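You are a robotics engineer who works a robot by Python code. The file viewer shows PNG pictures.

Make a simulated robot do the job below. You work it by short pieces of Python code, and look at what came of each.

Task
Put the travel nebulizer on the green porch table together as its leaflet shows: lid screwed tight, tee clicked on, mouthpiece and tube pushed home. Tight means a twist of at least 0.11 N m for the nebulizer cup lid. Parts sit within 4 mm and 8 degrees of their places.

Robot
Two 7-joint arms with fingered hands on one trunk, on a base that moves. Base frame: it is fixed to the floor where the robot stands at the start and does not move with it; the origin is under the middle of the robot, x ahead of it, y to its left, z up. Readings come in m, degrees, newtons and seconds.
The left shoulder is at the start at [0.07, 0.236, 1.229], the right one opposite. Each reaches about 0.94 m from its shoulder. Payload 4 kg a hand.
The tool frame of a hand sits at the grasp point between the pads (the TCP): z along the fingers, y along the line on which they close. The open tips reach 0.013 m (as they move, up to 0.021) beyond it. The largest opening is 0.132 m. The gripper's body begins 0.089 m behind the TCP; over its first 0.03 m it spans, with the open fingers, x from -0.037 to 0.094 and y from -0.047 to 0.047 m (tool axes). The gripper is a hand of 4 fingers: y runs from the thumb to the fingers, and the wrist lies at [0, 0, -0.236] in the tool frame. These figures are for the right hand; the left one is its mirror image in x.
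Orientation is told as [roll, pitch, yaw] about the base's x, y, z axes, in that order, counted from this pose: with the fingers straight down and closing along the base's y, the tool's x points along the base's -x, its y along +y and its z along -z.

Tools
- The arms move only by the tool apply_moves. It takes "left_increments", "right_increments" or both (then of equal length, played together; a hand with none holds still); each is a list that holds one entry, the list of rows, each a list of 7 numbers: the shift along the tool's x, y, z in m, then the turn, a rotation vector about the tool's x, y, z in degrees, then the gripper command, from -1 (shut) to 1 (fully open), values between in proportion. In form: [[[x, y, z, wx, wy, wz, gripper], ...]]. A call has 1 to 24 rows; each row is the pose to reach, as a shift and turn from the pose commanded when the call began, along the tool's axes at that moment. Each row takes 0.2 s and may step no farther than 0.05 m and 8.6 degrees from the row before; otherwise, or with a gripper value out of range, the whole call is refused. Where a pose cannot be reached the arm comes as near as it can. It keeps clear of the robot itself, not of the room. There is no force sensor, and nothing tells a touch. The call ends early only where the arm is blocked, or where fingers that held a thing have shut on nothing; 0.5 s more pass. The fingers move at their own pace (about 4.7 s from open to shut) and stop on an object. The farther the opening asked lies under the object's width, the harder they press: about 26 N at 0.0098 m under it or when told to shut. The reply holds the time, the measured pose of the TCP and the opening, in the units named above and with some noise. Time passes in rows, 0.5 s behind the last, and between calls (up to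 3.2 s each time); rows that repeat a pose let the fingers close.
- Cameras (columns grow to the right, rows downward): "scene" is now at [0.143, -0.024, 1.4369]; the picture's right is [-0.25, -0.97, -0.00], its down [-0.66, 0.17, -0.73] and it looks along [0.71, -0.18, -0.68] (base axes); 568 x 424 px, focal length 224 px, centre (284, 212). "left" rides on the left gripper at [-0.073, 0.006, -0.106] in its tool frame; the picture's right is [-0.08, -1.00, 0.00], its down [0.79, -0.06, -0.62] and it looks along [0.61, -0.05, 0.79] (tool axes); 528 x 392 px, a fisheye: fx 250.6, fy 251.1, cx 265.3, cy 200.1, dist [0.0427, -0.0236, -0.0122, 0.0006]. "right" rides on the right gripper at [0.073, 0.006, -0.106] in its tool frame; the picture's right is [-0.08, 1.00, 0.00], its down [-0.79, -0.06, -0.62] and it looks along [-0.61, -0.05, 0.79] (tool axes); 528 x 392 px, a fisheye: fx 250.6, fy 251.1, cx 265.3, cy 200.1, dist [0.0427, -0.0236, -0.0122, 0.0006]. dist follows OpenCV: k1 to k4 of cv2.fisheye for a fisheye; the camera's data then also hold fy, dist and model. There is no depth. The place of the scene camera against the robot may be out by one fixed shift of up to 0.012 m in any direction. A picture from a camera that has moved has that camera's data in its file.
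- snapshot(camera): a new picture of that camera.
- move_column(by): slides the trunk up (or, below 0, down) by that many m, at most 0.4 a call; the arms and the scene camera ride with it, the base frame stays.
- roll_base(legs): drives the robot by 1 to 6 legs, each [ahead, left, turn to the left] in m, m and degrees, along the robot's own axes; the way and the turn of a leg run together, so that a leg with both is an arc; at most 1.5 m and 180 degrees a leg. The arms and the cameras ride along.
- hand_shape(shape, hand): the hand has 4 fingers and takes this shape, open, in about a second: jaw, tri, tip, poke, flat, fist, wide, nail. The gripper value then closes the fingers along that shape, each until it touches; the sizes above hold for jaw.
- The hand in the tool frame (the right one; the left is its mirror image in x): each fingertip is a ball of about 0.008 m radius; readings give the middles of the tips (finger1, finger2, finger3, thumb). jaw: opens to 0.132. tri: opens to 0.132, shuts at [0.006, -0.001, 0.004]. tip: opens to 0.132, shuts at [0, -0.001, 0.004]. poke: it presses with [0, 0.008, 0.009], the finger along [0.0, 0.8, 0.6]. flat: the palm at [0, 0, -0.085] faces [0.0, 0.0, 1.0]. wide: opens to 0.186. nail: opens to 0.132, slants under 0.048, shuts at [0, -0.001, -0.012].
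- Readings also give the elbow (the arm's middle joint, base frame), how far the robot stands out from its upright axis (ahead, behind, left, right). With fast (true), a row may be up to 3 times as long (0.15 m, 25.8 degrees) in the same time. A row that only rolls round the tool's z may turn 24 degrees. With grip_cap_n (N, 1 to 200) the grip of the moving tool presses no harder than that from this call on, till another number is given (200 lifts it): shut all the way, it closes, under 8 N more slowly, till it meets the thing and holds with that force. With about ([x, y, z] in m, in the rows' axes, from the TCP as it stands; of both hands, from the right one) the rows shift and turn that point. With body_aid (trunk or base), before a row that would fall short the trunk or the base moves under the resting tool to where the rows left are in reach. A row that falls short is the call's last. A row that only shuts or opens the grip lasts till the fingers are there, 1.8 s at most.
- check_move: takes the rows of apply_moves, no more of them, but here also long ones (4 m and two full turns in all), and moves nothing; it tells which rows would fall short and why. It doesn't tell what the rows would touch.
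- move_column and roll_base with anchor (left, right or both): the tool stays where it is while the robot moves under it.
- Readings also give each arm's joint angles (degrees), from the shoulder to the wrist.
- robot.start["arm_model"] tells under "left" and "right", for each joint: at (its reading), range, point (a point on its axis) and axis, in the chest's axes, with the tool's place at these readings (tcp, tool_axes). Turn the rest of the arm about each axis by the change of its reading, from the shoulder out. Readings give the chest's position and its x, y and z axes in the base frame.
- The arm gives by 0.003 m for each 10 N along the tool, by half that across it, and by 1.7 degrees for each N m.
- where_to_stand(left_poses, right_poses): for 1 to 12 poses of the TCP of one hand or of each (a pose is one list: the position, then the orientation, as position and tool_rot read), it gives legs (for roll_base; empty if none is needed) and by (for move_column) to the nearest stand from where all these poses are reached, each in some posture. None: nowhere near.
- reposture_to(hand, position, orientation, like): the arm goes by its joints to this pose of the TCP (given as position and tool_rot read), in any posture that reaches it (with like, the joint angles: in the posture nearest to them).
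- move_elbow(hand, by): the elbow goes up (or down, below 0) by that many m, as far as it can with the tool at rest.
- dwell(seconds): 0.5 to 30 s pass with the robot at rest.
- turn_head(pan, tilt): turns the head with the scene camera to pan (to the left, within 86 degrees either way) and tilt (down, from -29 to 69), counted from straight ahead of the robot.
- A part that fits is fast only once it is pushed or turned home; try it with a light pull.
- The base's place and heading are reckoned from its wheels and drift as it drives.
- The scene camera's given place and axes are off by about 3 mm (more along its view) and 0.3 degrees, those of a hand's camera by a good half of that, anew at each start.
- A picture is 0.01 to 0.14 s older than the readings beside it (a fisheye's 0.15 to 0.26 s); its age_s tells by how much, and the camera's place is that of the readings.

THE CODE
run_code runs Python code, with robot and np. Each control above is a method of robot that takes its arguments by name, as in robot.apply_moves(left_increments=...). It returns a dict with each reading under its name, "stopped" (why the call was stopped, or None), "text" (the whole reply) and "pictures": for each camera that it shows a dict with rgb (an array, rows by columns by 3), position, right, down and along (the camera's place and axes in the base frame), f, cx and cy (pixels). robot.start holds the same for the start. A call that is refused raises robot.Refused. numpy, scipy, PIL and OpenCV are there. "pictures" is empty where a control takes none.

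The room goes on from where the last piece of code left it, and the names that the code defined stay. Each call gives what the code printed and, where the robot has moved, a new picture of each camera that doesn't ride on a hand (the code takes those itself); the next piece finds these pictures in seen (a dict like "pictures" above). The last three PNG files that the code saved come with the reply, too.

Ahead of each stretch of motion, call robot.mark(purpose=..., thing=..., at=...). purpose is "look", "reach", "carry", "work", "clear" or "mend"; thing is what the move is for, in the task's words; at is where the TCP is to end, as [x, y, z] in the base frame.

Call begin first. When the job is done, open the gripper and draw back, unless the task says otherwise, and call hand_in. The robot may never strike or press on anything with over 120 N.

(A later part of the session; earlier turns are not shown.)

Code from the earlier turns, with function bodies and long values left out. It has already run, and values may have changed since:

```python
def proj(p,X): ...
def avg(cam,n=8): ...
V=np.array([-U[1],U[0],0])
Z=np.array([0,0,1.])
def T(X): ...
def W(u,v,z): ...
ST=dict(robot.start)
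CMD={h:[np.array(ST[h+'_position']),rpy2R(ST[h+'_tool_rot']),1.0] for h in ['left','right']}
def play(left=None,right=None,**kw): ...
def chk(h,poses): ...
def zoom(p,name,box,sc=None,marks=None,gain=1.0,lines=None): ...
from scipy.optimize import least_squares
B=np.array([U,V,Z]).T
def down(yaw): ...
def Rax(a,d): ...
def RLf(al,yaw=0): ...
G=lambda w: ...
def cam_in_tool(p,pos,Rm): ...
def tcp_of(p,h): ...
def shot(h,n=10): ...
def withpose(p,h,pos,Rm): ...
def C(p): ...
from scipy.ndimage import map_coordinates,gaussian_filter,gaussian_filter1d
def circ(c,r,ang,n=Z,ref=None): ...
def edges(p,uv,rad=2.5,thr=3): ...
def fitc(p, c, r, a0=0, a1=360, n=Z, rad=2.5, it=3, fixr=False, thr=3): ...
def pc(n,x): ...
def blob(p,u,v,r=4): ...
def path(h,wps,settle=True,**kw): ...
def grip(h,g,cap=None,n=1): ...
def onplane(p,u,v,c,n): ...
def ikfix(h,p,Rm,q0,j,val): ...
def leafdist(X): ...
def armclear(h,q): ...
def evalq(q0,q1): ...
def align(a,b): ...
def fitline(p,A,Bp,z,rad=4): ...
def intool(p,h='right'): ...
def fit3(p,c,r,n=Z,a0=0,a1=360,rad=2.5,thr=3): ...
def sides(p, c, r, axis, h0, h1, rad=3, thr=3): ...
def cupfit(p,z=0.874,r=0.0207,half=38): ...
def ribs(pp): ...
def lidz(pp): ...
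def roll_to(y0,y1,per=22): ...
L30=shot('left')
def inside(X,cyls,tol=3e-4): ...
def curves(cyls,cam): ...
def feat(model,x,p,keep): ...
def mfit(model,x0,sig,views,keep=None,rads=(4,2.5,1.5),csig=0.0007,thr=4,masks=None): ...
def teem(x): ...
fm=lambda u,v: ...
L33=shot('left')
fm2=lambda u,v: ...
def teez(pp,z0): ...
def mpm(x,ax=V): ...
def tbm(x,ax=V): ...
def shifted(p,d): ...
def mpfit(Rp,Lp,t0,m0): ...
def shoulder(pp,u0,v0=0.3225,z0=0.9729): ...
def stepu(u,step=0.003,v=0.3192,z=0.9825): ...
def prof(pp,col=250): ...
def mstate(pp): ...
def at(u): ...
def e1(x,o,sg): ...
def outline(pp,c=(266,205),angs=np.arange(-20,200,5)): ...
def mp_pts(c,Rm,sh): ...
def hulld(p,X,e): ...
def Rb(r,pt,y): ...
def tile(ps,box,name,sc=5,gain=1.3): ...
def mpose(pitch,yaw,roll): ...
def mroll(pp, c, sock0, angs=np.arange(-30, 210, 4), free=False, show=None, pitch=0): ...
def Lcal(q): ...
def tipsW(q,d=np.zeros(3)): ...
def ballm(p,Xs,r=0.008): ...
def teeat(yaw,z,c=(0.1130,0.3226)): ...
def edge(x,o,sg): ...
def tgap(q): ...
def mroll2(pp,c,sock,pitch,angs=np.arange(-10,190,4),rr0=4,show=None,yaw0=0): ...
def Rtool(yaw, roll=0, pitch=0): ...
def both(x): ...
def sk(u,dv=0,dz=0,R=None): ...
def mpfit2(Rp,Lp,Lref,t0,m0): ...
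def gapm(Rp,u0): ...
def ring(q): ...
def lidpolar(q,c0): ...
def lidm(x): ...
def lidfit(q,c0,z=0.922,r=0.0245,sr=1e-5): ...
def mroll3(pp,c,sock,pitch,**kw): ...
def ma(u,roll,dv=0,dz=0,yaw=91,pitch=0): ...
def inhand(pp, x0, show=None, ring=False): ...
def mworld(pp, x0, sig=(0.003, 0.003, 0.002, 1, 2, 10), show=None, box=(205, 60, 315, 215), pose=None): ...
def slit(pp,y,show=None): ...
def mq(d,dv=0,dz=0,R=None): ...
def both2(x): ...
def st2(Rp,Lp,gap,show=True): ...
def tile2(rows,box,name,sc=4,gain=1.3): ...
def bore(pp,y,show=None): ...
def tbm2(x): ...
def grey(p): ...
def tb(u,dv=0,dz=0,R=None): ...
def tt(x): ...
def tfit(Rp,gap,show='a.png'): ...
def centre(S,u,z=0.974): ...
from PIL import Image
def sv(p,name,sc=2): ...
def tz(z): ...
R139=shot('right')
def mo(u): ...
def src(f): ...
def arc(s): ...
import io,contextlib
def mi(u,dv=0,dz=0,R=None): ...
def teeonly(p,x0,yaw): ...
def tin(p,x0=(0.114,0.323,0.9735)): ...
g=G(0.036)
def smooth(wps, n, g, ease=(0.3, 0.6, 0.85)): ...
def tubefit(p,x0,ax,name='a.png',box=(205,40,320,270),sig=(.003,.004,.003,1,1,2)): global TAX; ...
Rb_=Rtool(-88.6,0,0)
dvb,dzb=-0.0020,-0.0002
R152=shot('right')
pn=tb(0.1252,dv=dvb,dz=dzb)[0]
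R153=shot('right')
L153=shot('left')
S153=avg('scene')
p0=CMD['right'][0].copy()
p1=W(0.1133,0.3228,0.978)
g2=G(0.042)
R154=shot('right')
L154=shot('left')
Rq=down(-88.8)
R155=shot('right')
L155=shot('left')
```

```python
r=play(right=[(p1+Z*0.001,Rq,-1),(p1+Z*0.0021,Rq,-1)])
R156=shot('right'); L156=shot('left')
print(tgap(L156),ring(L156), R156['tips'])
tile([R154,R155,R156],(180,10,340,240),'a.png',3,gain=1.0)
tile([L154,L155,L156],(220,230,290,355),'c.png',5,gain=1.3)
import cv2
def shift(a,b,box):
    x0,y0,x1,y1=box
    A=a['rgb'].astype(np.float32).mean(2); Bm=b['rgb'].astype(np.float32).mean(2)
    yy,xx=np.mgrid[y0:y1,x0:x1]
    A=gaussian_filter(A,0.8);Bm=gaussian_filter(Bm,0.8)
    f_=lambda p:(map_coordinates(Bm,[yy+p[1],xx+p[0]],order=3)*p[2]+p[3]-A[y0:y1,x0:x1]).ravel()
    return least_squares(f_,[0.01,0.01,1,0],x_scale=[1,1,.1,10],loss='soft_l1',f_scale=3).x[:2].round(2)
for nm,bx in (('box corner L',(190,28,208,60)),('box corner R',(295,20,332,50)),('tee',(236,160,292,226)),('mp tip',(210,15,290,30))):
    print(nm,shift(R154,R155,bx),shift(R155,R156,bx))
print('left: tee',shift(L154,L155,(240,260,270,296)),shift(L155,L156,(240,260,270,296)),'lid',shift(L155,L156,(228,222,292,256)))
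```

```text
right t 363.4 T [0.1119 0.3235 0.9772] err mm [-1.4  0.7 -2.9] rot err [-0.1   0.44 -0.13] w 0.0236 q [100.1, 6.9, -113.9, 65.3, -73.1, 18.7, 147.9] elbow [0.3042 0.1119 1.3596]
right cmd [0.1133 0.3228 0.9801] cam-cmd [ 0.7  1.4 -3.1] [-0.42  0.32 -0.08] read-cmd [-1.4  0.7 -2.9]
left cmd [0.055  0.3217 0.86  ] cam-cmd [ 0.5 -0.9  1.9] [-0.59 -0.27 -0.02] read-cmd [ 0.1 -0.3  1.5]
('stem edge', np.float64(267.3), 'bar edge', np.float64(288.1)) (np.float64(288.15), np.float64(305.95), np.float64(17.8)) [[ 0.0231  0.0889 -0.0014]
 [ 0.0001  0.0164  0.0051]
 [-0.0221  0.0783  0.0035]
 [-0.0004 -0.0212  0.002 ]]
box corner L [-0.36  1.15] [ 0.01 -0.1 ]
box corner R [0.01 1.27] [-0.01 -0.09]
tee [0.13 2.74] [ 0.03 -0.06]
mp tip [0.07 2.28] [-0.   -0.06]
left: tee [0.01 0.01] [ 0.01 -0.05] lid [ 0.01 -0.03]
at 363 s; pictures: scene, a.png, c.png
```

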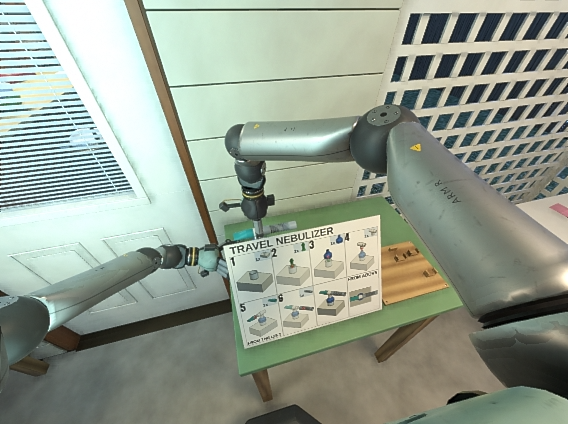

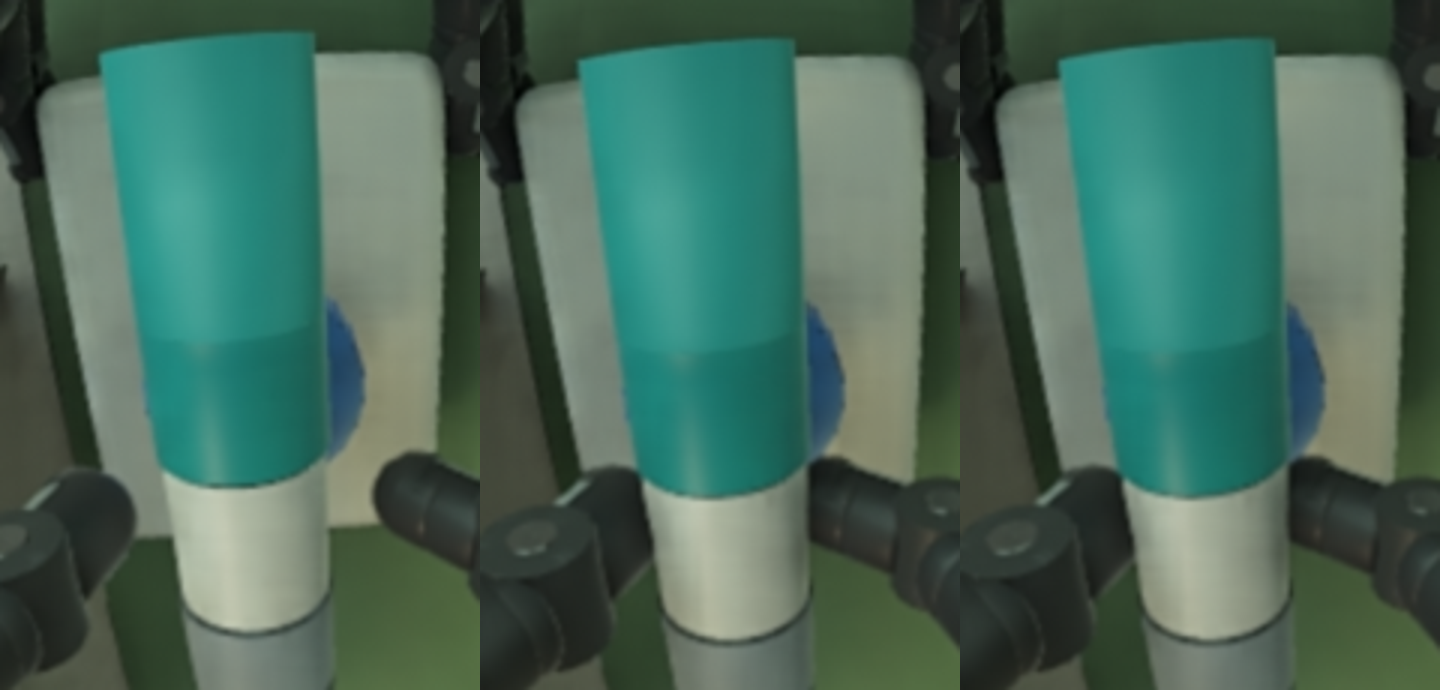

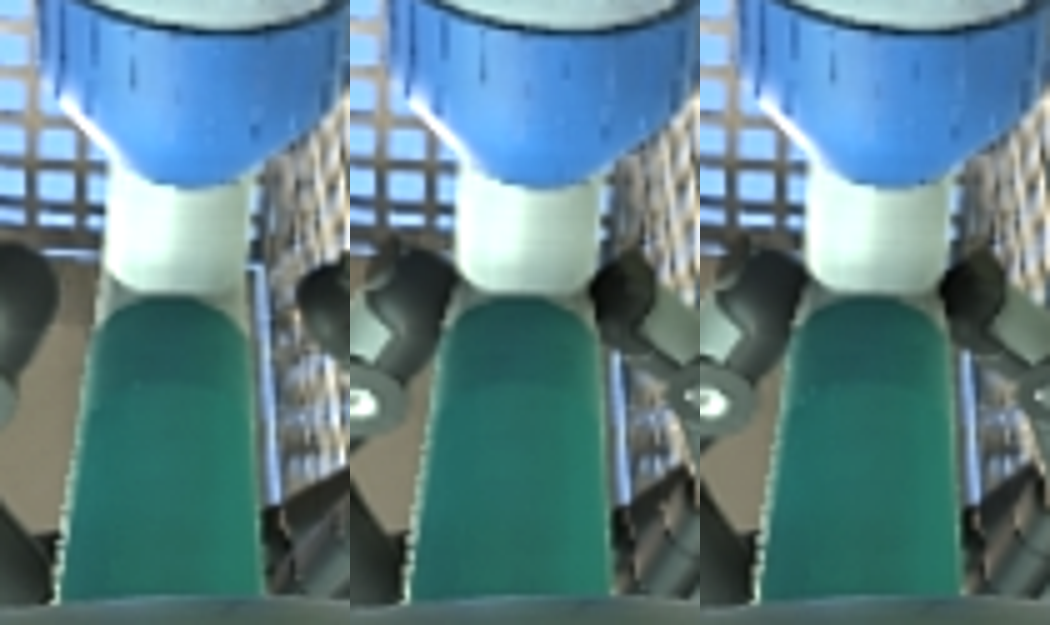

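```python
pe=W(0.150,0.335,1.085)
robot.mark(purpose='clear',thing='tee',at=[float(x) for x in pe])
pn=W(0.1130,0.3229,0.9775)
rows=[(pn,Rq,-1),(pn,Rq,g2)]+[(W(*x),Rq,g2) for x in ((0.113,0.3229,0.982),(0.113,0.3229,0.992),(0.1135,0.323,1.006),(0.118,0.3245,1.024),(0.127,0.3275,1.044),(0.137,0.331,1.063),(0.146,0.334,1.078),(0.150,0.335,1.085))]
buf=io.StringIO()
with contextlib.redirect_stdout(buf): chk('right',rows)
print(buf.getvalue())
if 'would fall short' not in buf.getvalue():
    r=play(right=rows)
    R157=shot('right'); L157=shot('left')
    print(tgap(L157),ring(L157))
    sv(R157,'a.png')
    import re
    Ls=sorted([k for k in globals() if re.fullmatch(r'L\d+',k) and isinstance(globals()[k],dict)],key=lambda k:int(k[1:])); print(Ls)
    print({k:v for k,v in ST.items() if k.startswith('left') and 'joint' not in k})
    print(np.round(B.T@CMD['left'][1],2))
```

```text
every row is in reach
right fingertips at the last pose, as now bent (base frame): [[0.787, 0.051, 1.085], [0.747, -0.012, 1.08], [0.808, 0.009, 1.081], [0.718, -0.037, 1.082]]

right t 367.6 T [0.1489 0.3352 1.085 ] err mm [-1.1  0.2  0. ] rot err [-0.09  0.58 -0.03] w 0.0439 q [113.8, 8.5, -120.6, 66.5, -74.7, 32.4, 144.8] elbow [0.3162 0.0904 1.434 ]
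right cmd [0.15  0.335 1.085] cam-cmd [ 0.   1.6 -0.8] [-0.51  0.31  0.05] read-cmd [-1.1  0.2  0. ]
left cmd [0.055  0.3217 0.86  ] cam-cmd [ 0.3 -1.   1.6] [-0.6  -0.23 -0.02] read-cmd [ 0.  -0.4  1.2]
('stem edge', np.float64(267.35), 'bar edge', np.float64(288.15)) (np.float64(288.2), np.float64(306.0), np.float64(17.8))
['L1', 'L2', 'L3', 'L9', 'L10', 'L11', 'L12', 'L13', 'L14', 'L15', 'L17', 'L18', 'L19', 'L20', 'L21', 'L22', 'L23', 'L24', 'L25', 'L26', 'L27', 'L28', 'L29', 'L30', 'L33', 'L34', 'L35', 'L36', 'L37', 'L42', 'L43', 'L44', 'L45', 'L46', 'L50', 'L51', 'L52', 'L53', 'L54', 'L55', 'L56', 'L57', 'L59', 'L60', 'L61', 'L62', 'L63', 'L64', 'L65', 'L66', 'L68', 'L70', 'L71', 'L72', 'L73', 'L74', 'L75', 'L76', 'L77', 'L78', 'L79', 'L80', 'L81', 'L82', 'L83', 'L84', 'L85', 'L86', 'L87', 'L88', 'L89', 'L90', 'L92', 'L93', 'L94', 'L96', 'L97', 'L99', 'L100', 'L101', 'L102', 'L103', 'L104', 'L105', 'L106', 'L107', 'L108', 'L109', 'L110', 'L111', 'L112', 'L113', 'L114', 'L115', 'L120', 'L122', 'L123', 'L124', 'L125', 'L126', 'L128', 'L132', 'L133', 'L134', 'L135', 'L136', 'L137', 'L138', 'L139', 'L140', 'L141', 'L142', 'L143', 'L144', 'L145', 'L146', 'L147', 'L148', 'L150', 'L151', 'L152', 'L153', 'L154', 'L155', 'L156', 'L157']
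{'left_position': [0.6628, 0.0416, 0.8612], 'left_tool_rot': [1.8, 70.2, 130.7], 'left_gripper_width': 0.1027, 'left_shape': 'tri', 'left_fingertips': [[-0.0229, 0.0606, 0.0048], [-0.0001, 0.0606, 0.0051], [0.0228, 0.0885, -0.001], [0.0003, -0.0613, 0.0042]], 'left_elbow': [0.2357, 0.1488, 1.1547]}
[[ 0.34  0.    0.94]
 [-0.   -1.    0.  ]
 [ 0.94 -0.   -0.34]]
at 368 s; pictures: scene, a.png
```

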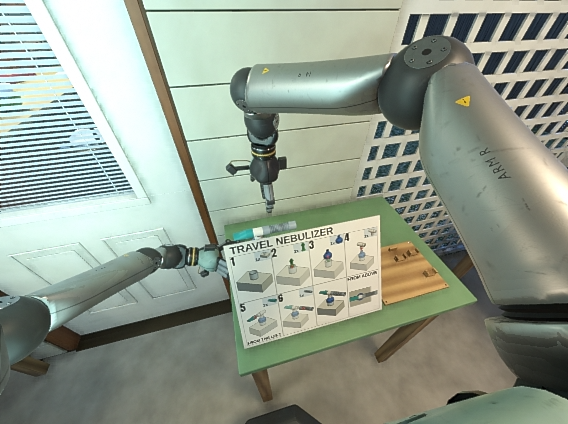

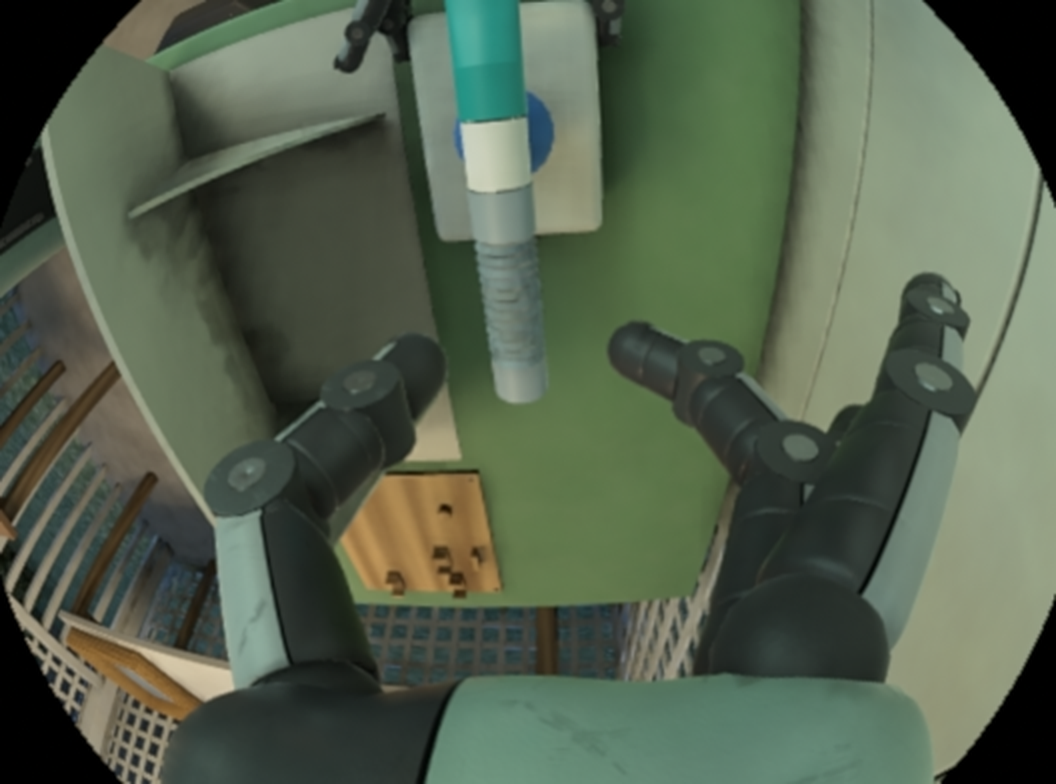

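```python
for k in ('L27','L28','L29','L30','L33','L37','L46','L70','L100','L132'):
    try: print(k,'lid',shift(globals()[k],L157,(234,237,286,252)),'box',shift(globals()[k],L157,(150,195,200,222)))
    except Exception as e: print(k,e)
tile([L30,L33,L157],(222,215,298,272),'a.png',6,gain=1.4)
S157=avg('scene',24)
im=np.clip(S157['rgb'],0,255).astype(np.uint8)
srcp=np.float32([[223.5,245.5],[379.5,215.5],[381,308],[245,347]])
H=cv2.getPerspectiveTransform(srcp,np.float32([[20,20],[1380,20],[1380,980],[20,980]]))
Image.fromarray(cv2.warpPerspective(im,H,(1400,1000),flags=cv2.INTER_CUBIC)).save('b.png')
```

```text
L27 lid [ 0.06 -0.47] box [-0.04 -0.14]
L28 lid [1.92 0.87] box [-0.04 -0.1 ]
L29 lid [ 0.08 -0.21] box [ 0.03 -0.03]
L30 lid [ 0.02 -0.07] box [-0.05 -0.2 ]
L33 lid [ 0.06 -0.82] box [ 0.18 -0.43]
L37 lid [ 0.44 -0.82] box [ 0.16 -0.42]
L46 lid [ 0.09 -0.63] box [ 0.02 -0.04]
L70 lid [ 0.04 -1.07] box [ 0.04 -0.44]
L100 lid [-0.03 -0.01] box [-0.03 -0.01]
L132 lid [0.02 0.02] box [ 0. -0.]
at 368 s; pictures: a.png, b.png
```

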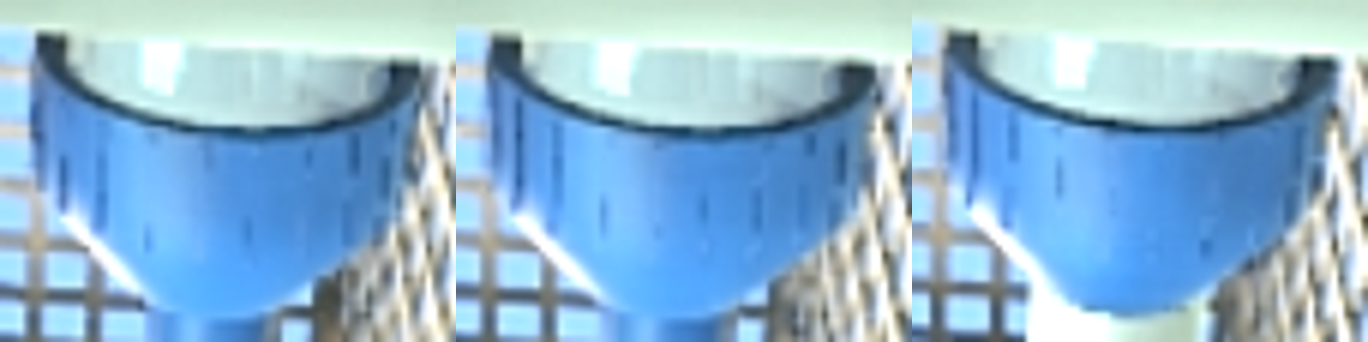

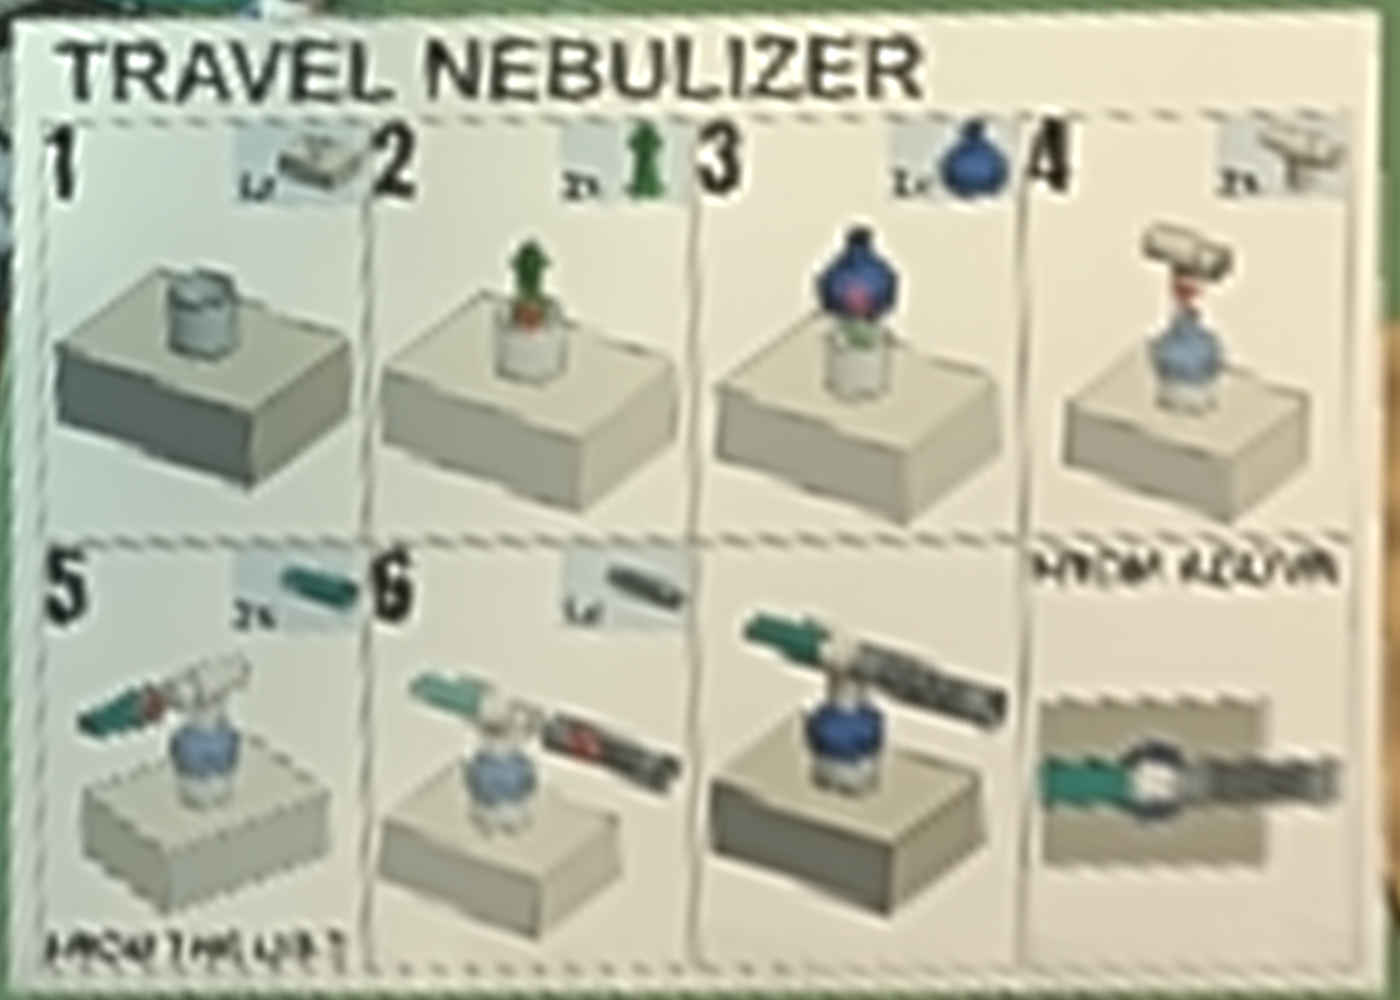

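```python
pl,Rl=CMD['left'][0].copy(),CMD['left'][1].copy()
back=-Rl[:,2]
gl=G(0.124)
rows=[(pl,Rl,gl)]+[(pl+back*d,Rl,gl) for d in (0.004,0.012,0.025,0.043,0.064,0.085,0.103,0.115,0.12)]
buf=io.StringIO()
with contextlib.redirect_stdout(buf): chk('left',rows)
print(buf.getvalue(),T(rows[-1][0]))
if 'would fall short' not in buf.getvalue():
    robot.mark(purpose='clear',thing='travel nebulizer',at=[float(x) for x in rows[-1][0]])
    r=play(left=rows)
    R158=shot('right'); L158=shot('left'); S158=avg('scene',16)
    sv(L158,'a.png')
    tile([R157,R158],(195,0,320,215),'b.png',5,gain=1.1)
    zoom(S158,'c.png',(215,195,325,250),gain=1.0)
    for nm,bx in (('box corner',(285,100,308,122)),('box corner2',(212,105,234,126)),('tee',(228,54,268,100)),('tube end',(242,175,278,206)),('tube cuff',(234,112,272,135)),('mp ring',(224,25,264,40))):
        print(nm,shift(R157,R158,bx))
```

```text
every row is in reach
left fingertips at the last pose, as now bent (base frame): [[0.543, 0.093, 0.881], [0.548, 0.087, 0.902], [0.527, 0.067, 0.926], [0.642, 0.165, 0.902]]
 [-0.0578  0.3217  0.901 ]
left t 371.9 T [-0.0554  0.3206  0.9033] err mm [ 2.3 -1.1  2.3] rot err [-0.49  0.12  0.24] w 0.1219 q [67.7, 37.4, -103.4, 58.4, -12.6, 59.1, -40.8] elbow [-0.3684  0.0361  1.1951]
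right cmd [0.15  0.335 1.085] cam-cmd [-1.5  1.2 -0.6] [-0.48  0.31  0.04] read-cmd [-1.6  0.2 -0.7]
left cmd [-0.0578  0.3217  0.901 ] cam-cmd [ 1.1 -0.6  2. ] [-0.42 -0.22  0.08] read-cmd [ 2.3 -1.1  2.3]
box corner [0.16 0.44]
box corner2 [0.34 0.68]
tee [0.46 1.14]
tube end [0.24 0.8 ]
tube cuff [0.34 0.74]
mp ring [0.31 0.53]
at 372 s; pictures: scene, a.png, b.png, c.png
```

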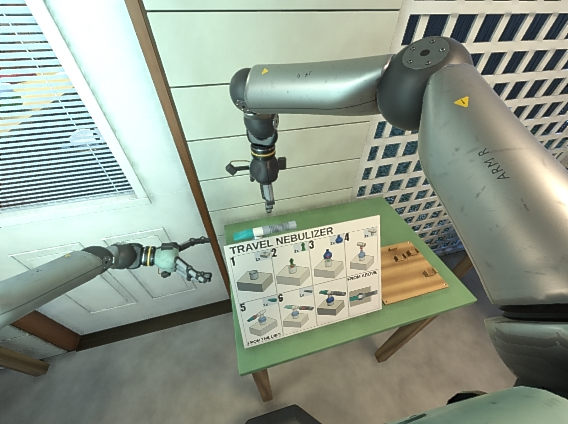

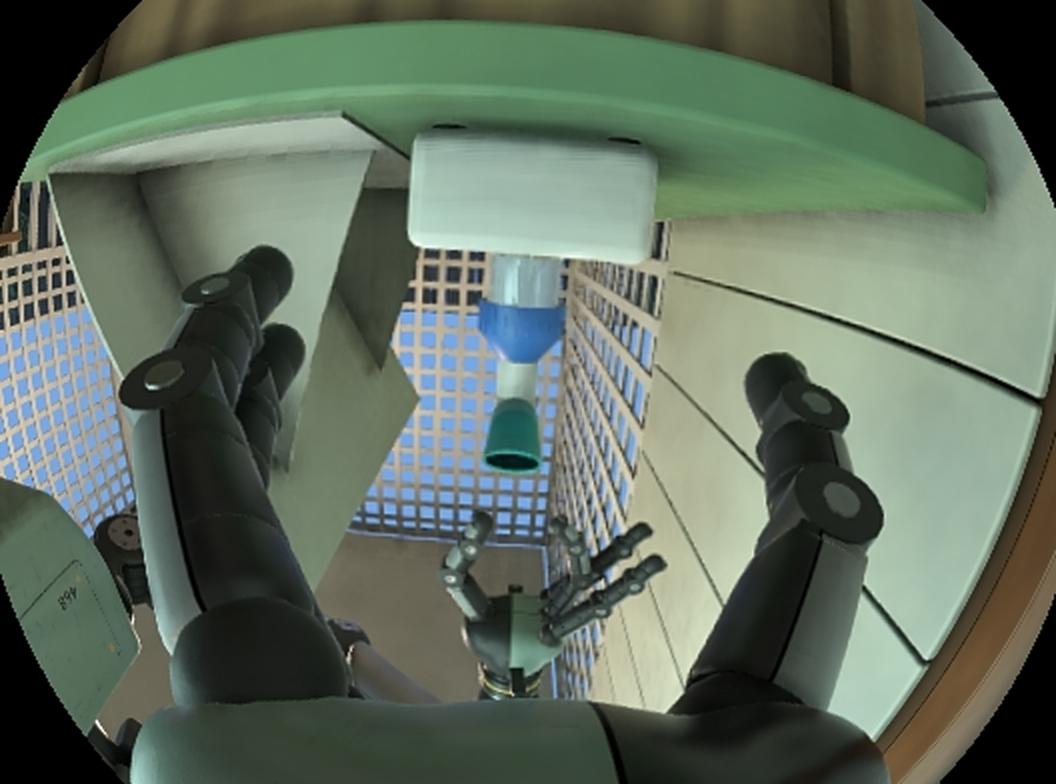

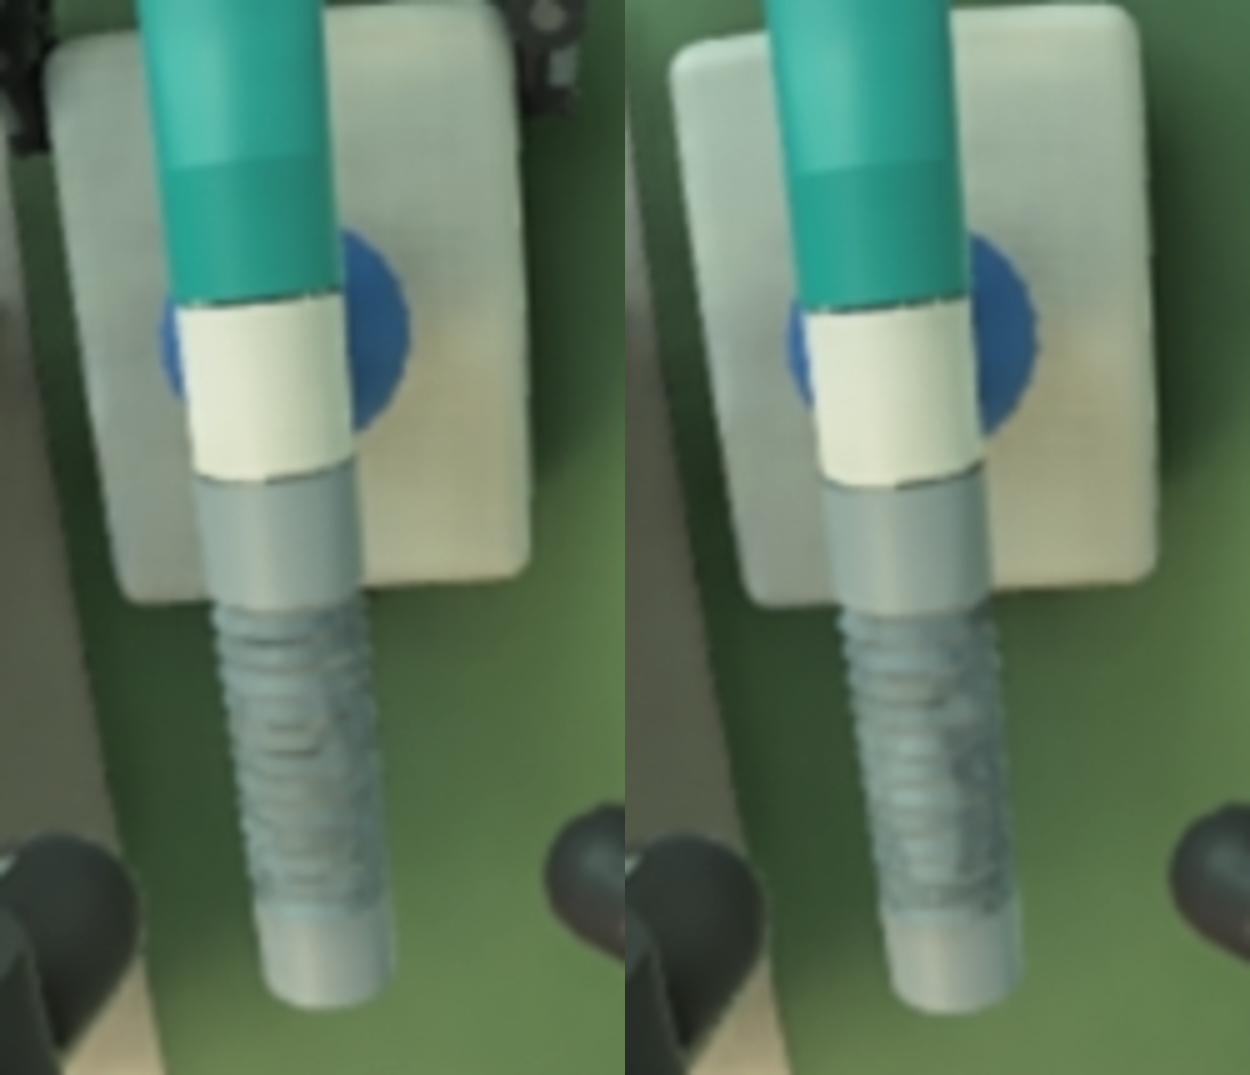

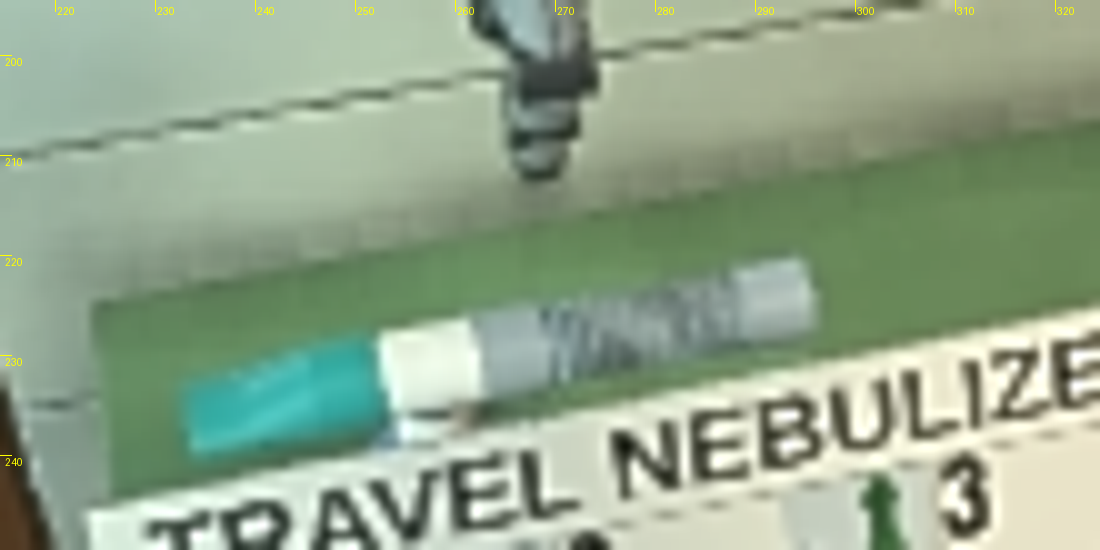

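```python
def rect(p,f_,a,b,n=600):
    aa,bb=np.meshgrid(np.linspace(*a,n),np.linspace(*b,int(n*abs(b[1]-b[0])/abs(a[1]-a[0]))))
    P=np.array([f_(x,y) for x,y in zip(aa.ravel(),bb.ravel())])
    px=proj(p,P)
    return np.stack([map_coordinates(p['rgb'][...,c].astype(float),[px[:,1],px[:,0]],order=3) for c in range(3)],-1).reshape(aa.shape+(3,)),aa,bb
im,aa,bb=rect(L158,lambda v,z:W(0.038,v,z),(0.350,0.290),(0.995,0.945),360)
Image.fromarray(np.clip(im*1.5,0,255).astype(np.uint8)).resize((900,750)).save('a.png')
from scipy.ndimage import label
for th in (30,40,50):
    m=im[...,1]<th; lab,n=label(m); k=np.argmax(np.bincount(lab.ravel())[1:])+1; m=lab==k
    X=np.c_[aa[m],bb[m]]; w_,e=np.linalg.eigh(np.cov(X.T)); print(th,X.mean(0).round(4),(2*np.sqrt(w_)).round(4),'roll',np.degrees(np.arctan(e[1,1]/e[0,1])).round(1))
# yaw of the line of parts and of the box, from above
def edge_line(p,z,us,v0,v1,sgn,ch):
    out=[]
    for u in us:
        vs=np.linspace(v0,v1,200); px=proj(p,np.array([W(u,v,z) for v in vs]))
        pr=map_coordinates(p['rgb'][...,ch].astype(float),[px[:,1],px[:,0]],order=3)
        out.append(vs[np.argmax(sgn*gaussian_filter1d(pr,4,order=1))])
    return np.array(out)
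us=np.r_[np.linspace(0.082,0.096,4),np.linspace(0.218,0.232,4)]
a1=edge_line(R158,0.973,us,0.329,0.343,-1,2); a0=edge_line(R158,0.973,us,0.298,0.314,1,2)
print(np.round(a0,4),np.round(a1,4))
ub=np.linspace(0.06,0.165,15); b1=edge_line(R158,0.872,ub,0.36,0.39,-1,2); b0=edge_line(R158,0.872,ub,0.258,0.28,1,2)
print('box yaw',np.degrees(np.polyfit(ub,b1,1)[0]).round(2),np.degrees(np.polyfit(ub,b0,1)[0]).round(2),'box centre line at u=0.225',np.polyval(np.polyfit(ub,(b0+b1)/2,1),0.225).round(4),'tube end centre',((a0+a1)/2)[4:].mean().round(4))
```

```text
30 [0.3193 0.9734] [0.0031 0.0115] roll 2.0
40 [0.3196 0.9735] [0.0033 0.0117] roll 2.0
50 [0.3196 0.9735] [0.0035 0.012 ] roll 1.9
[0.3096 0.3095 0.3097 0.3058 0.3101 0.3105 0.3104 0.3106] [0.3315 0.339  0.3367 0.3369 0.3395 0.3395 0.3393 0.3393]
box yaw 1.25 1.24 box centre line at u=0.225 0.3256 tube end centre 0.3249
at 372 s; pictures: a.png
```

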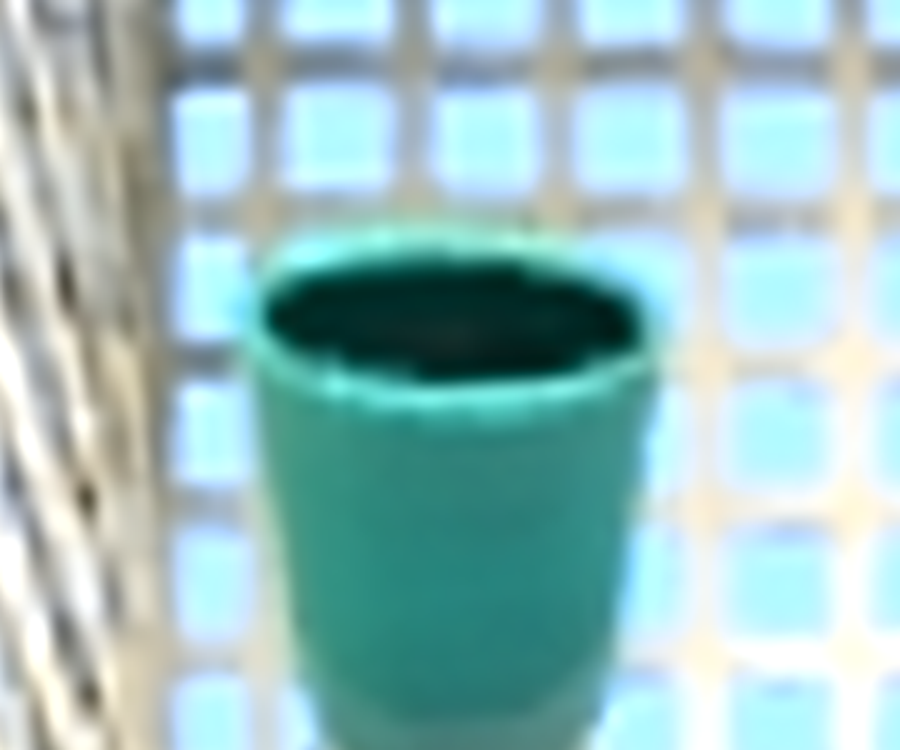

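Request:
hand_in()

```text
Handed in.
```

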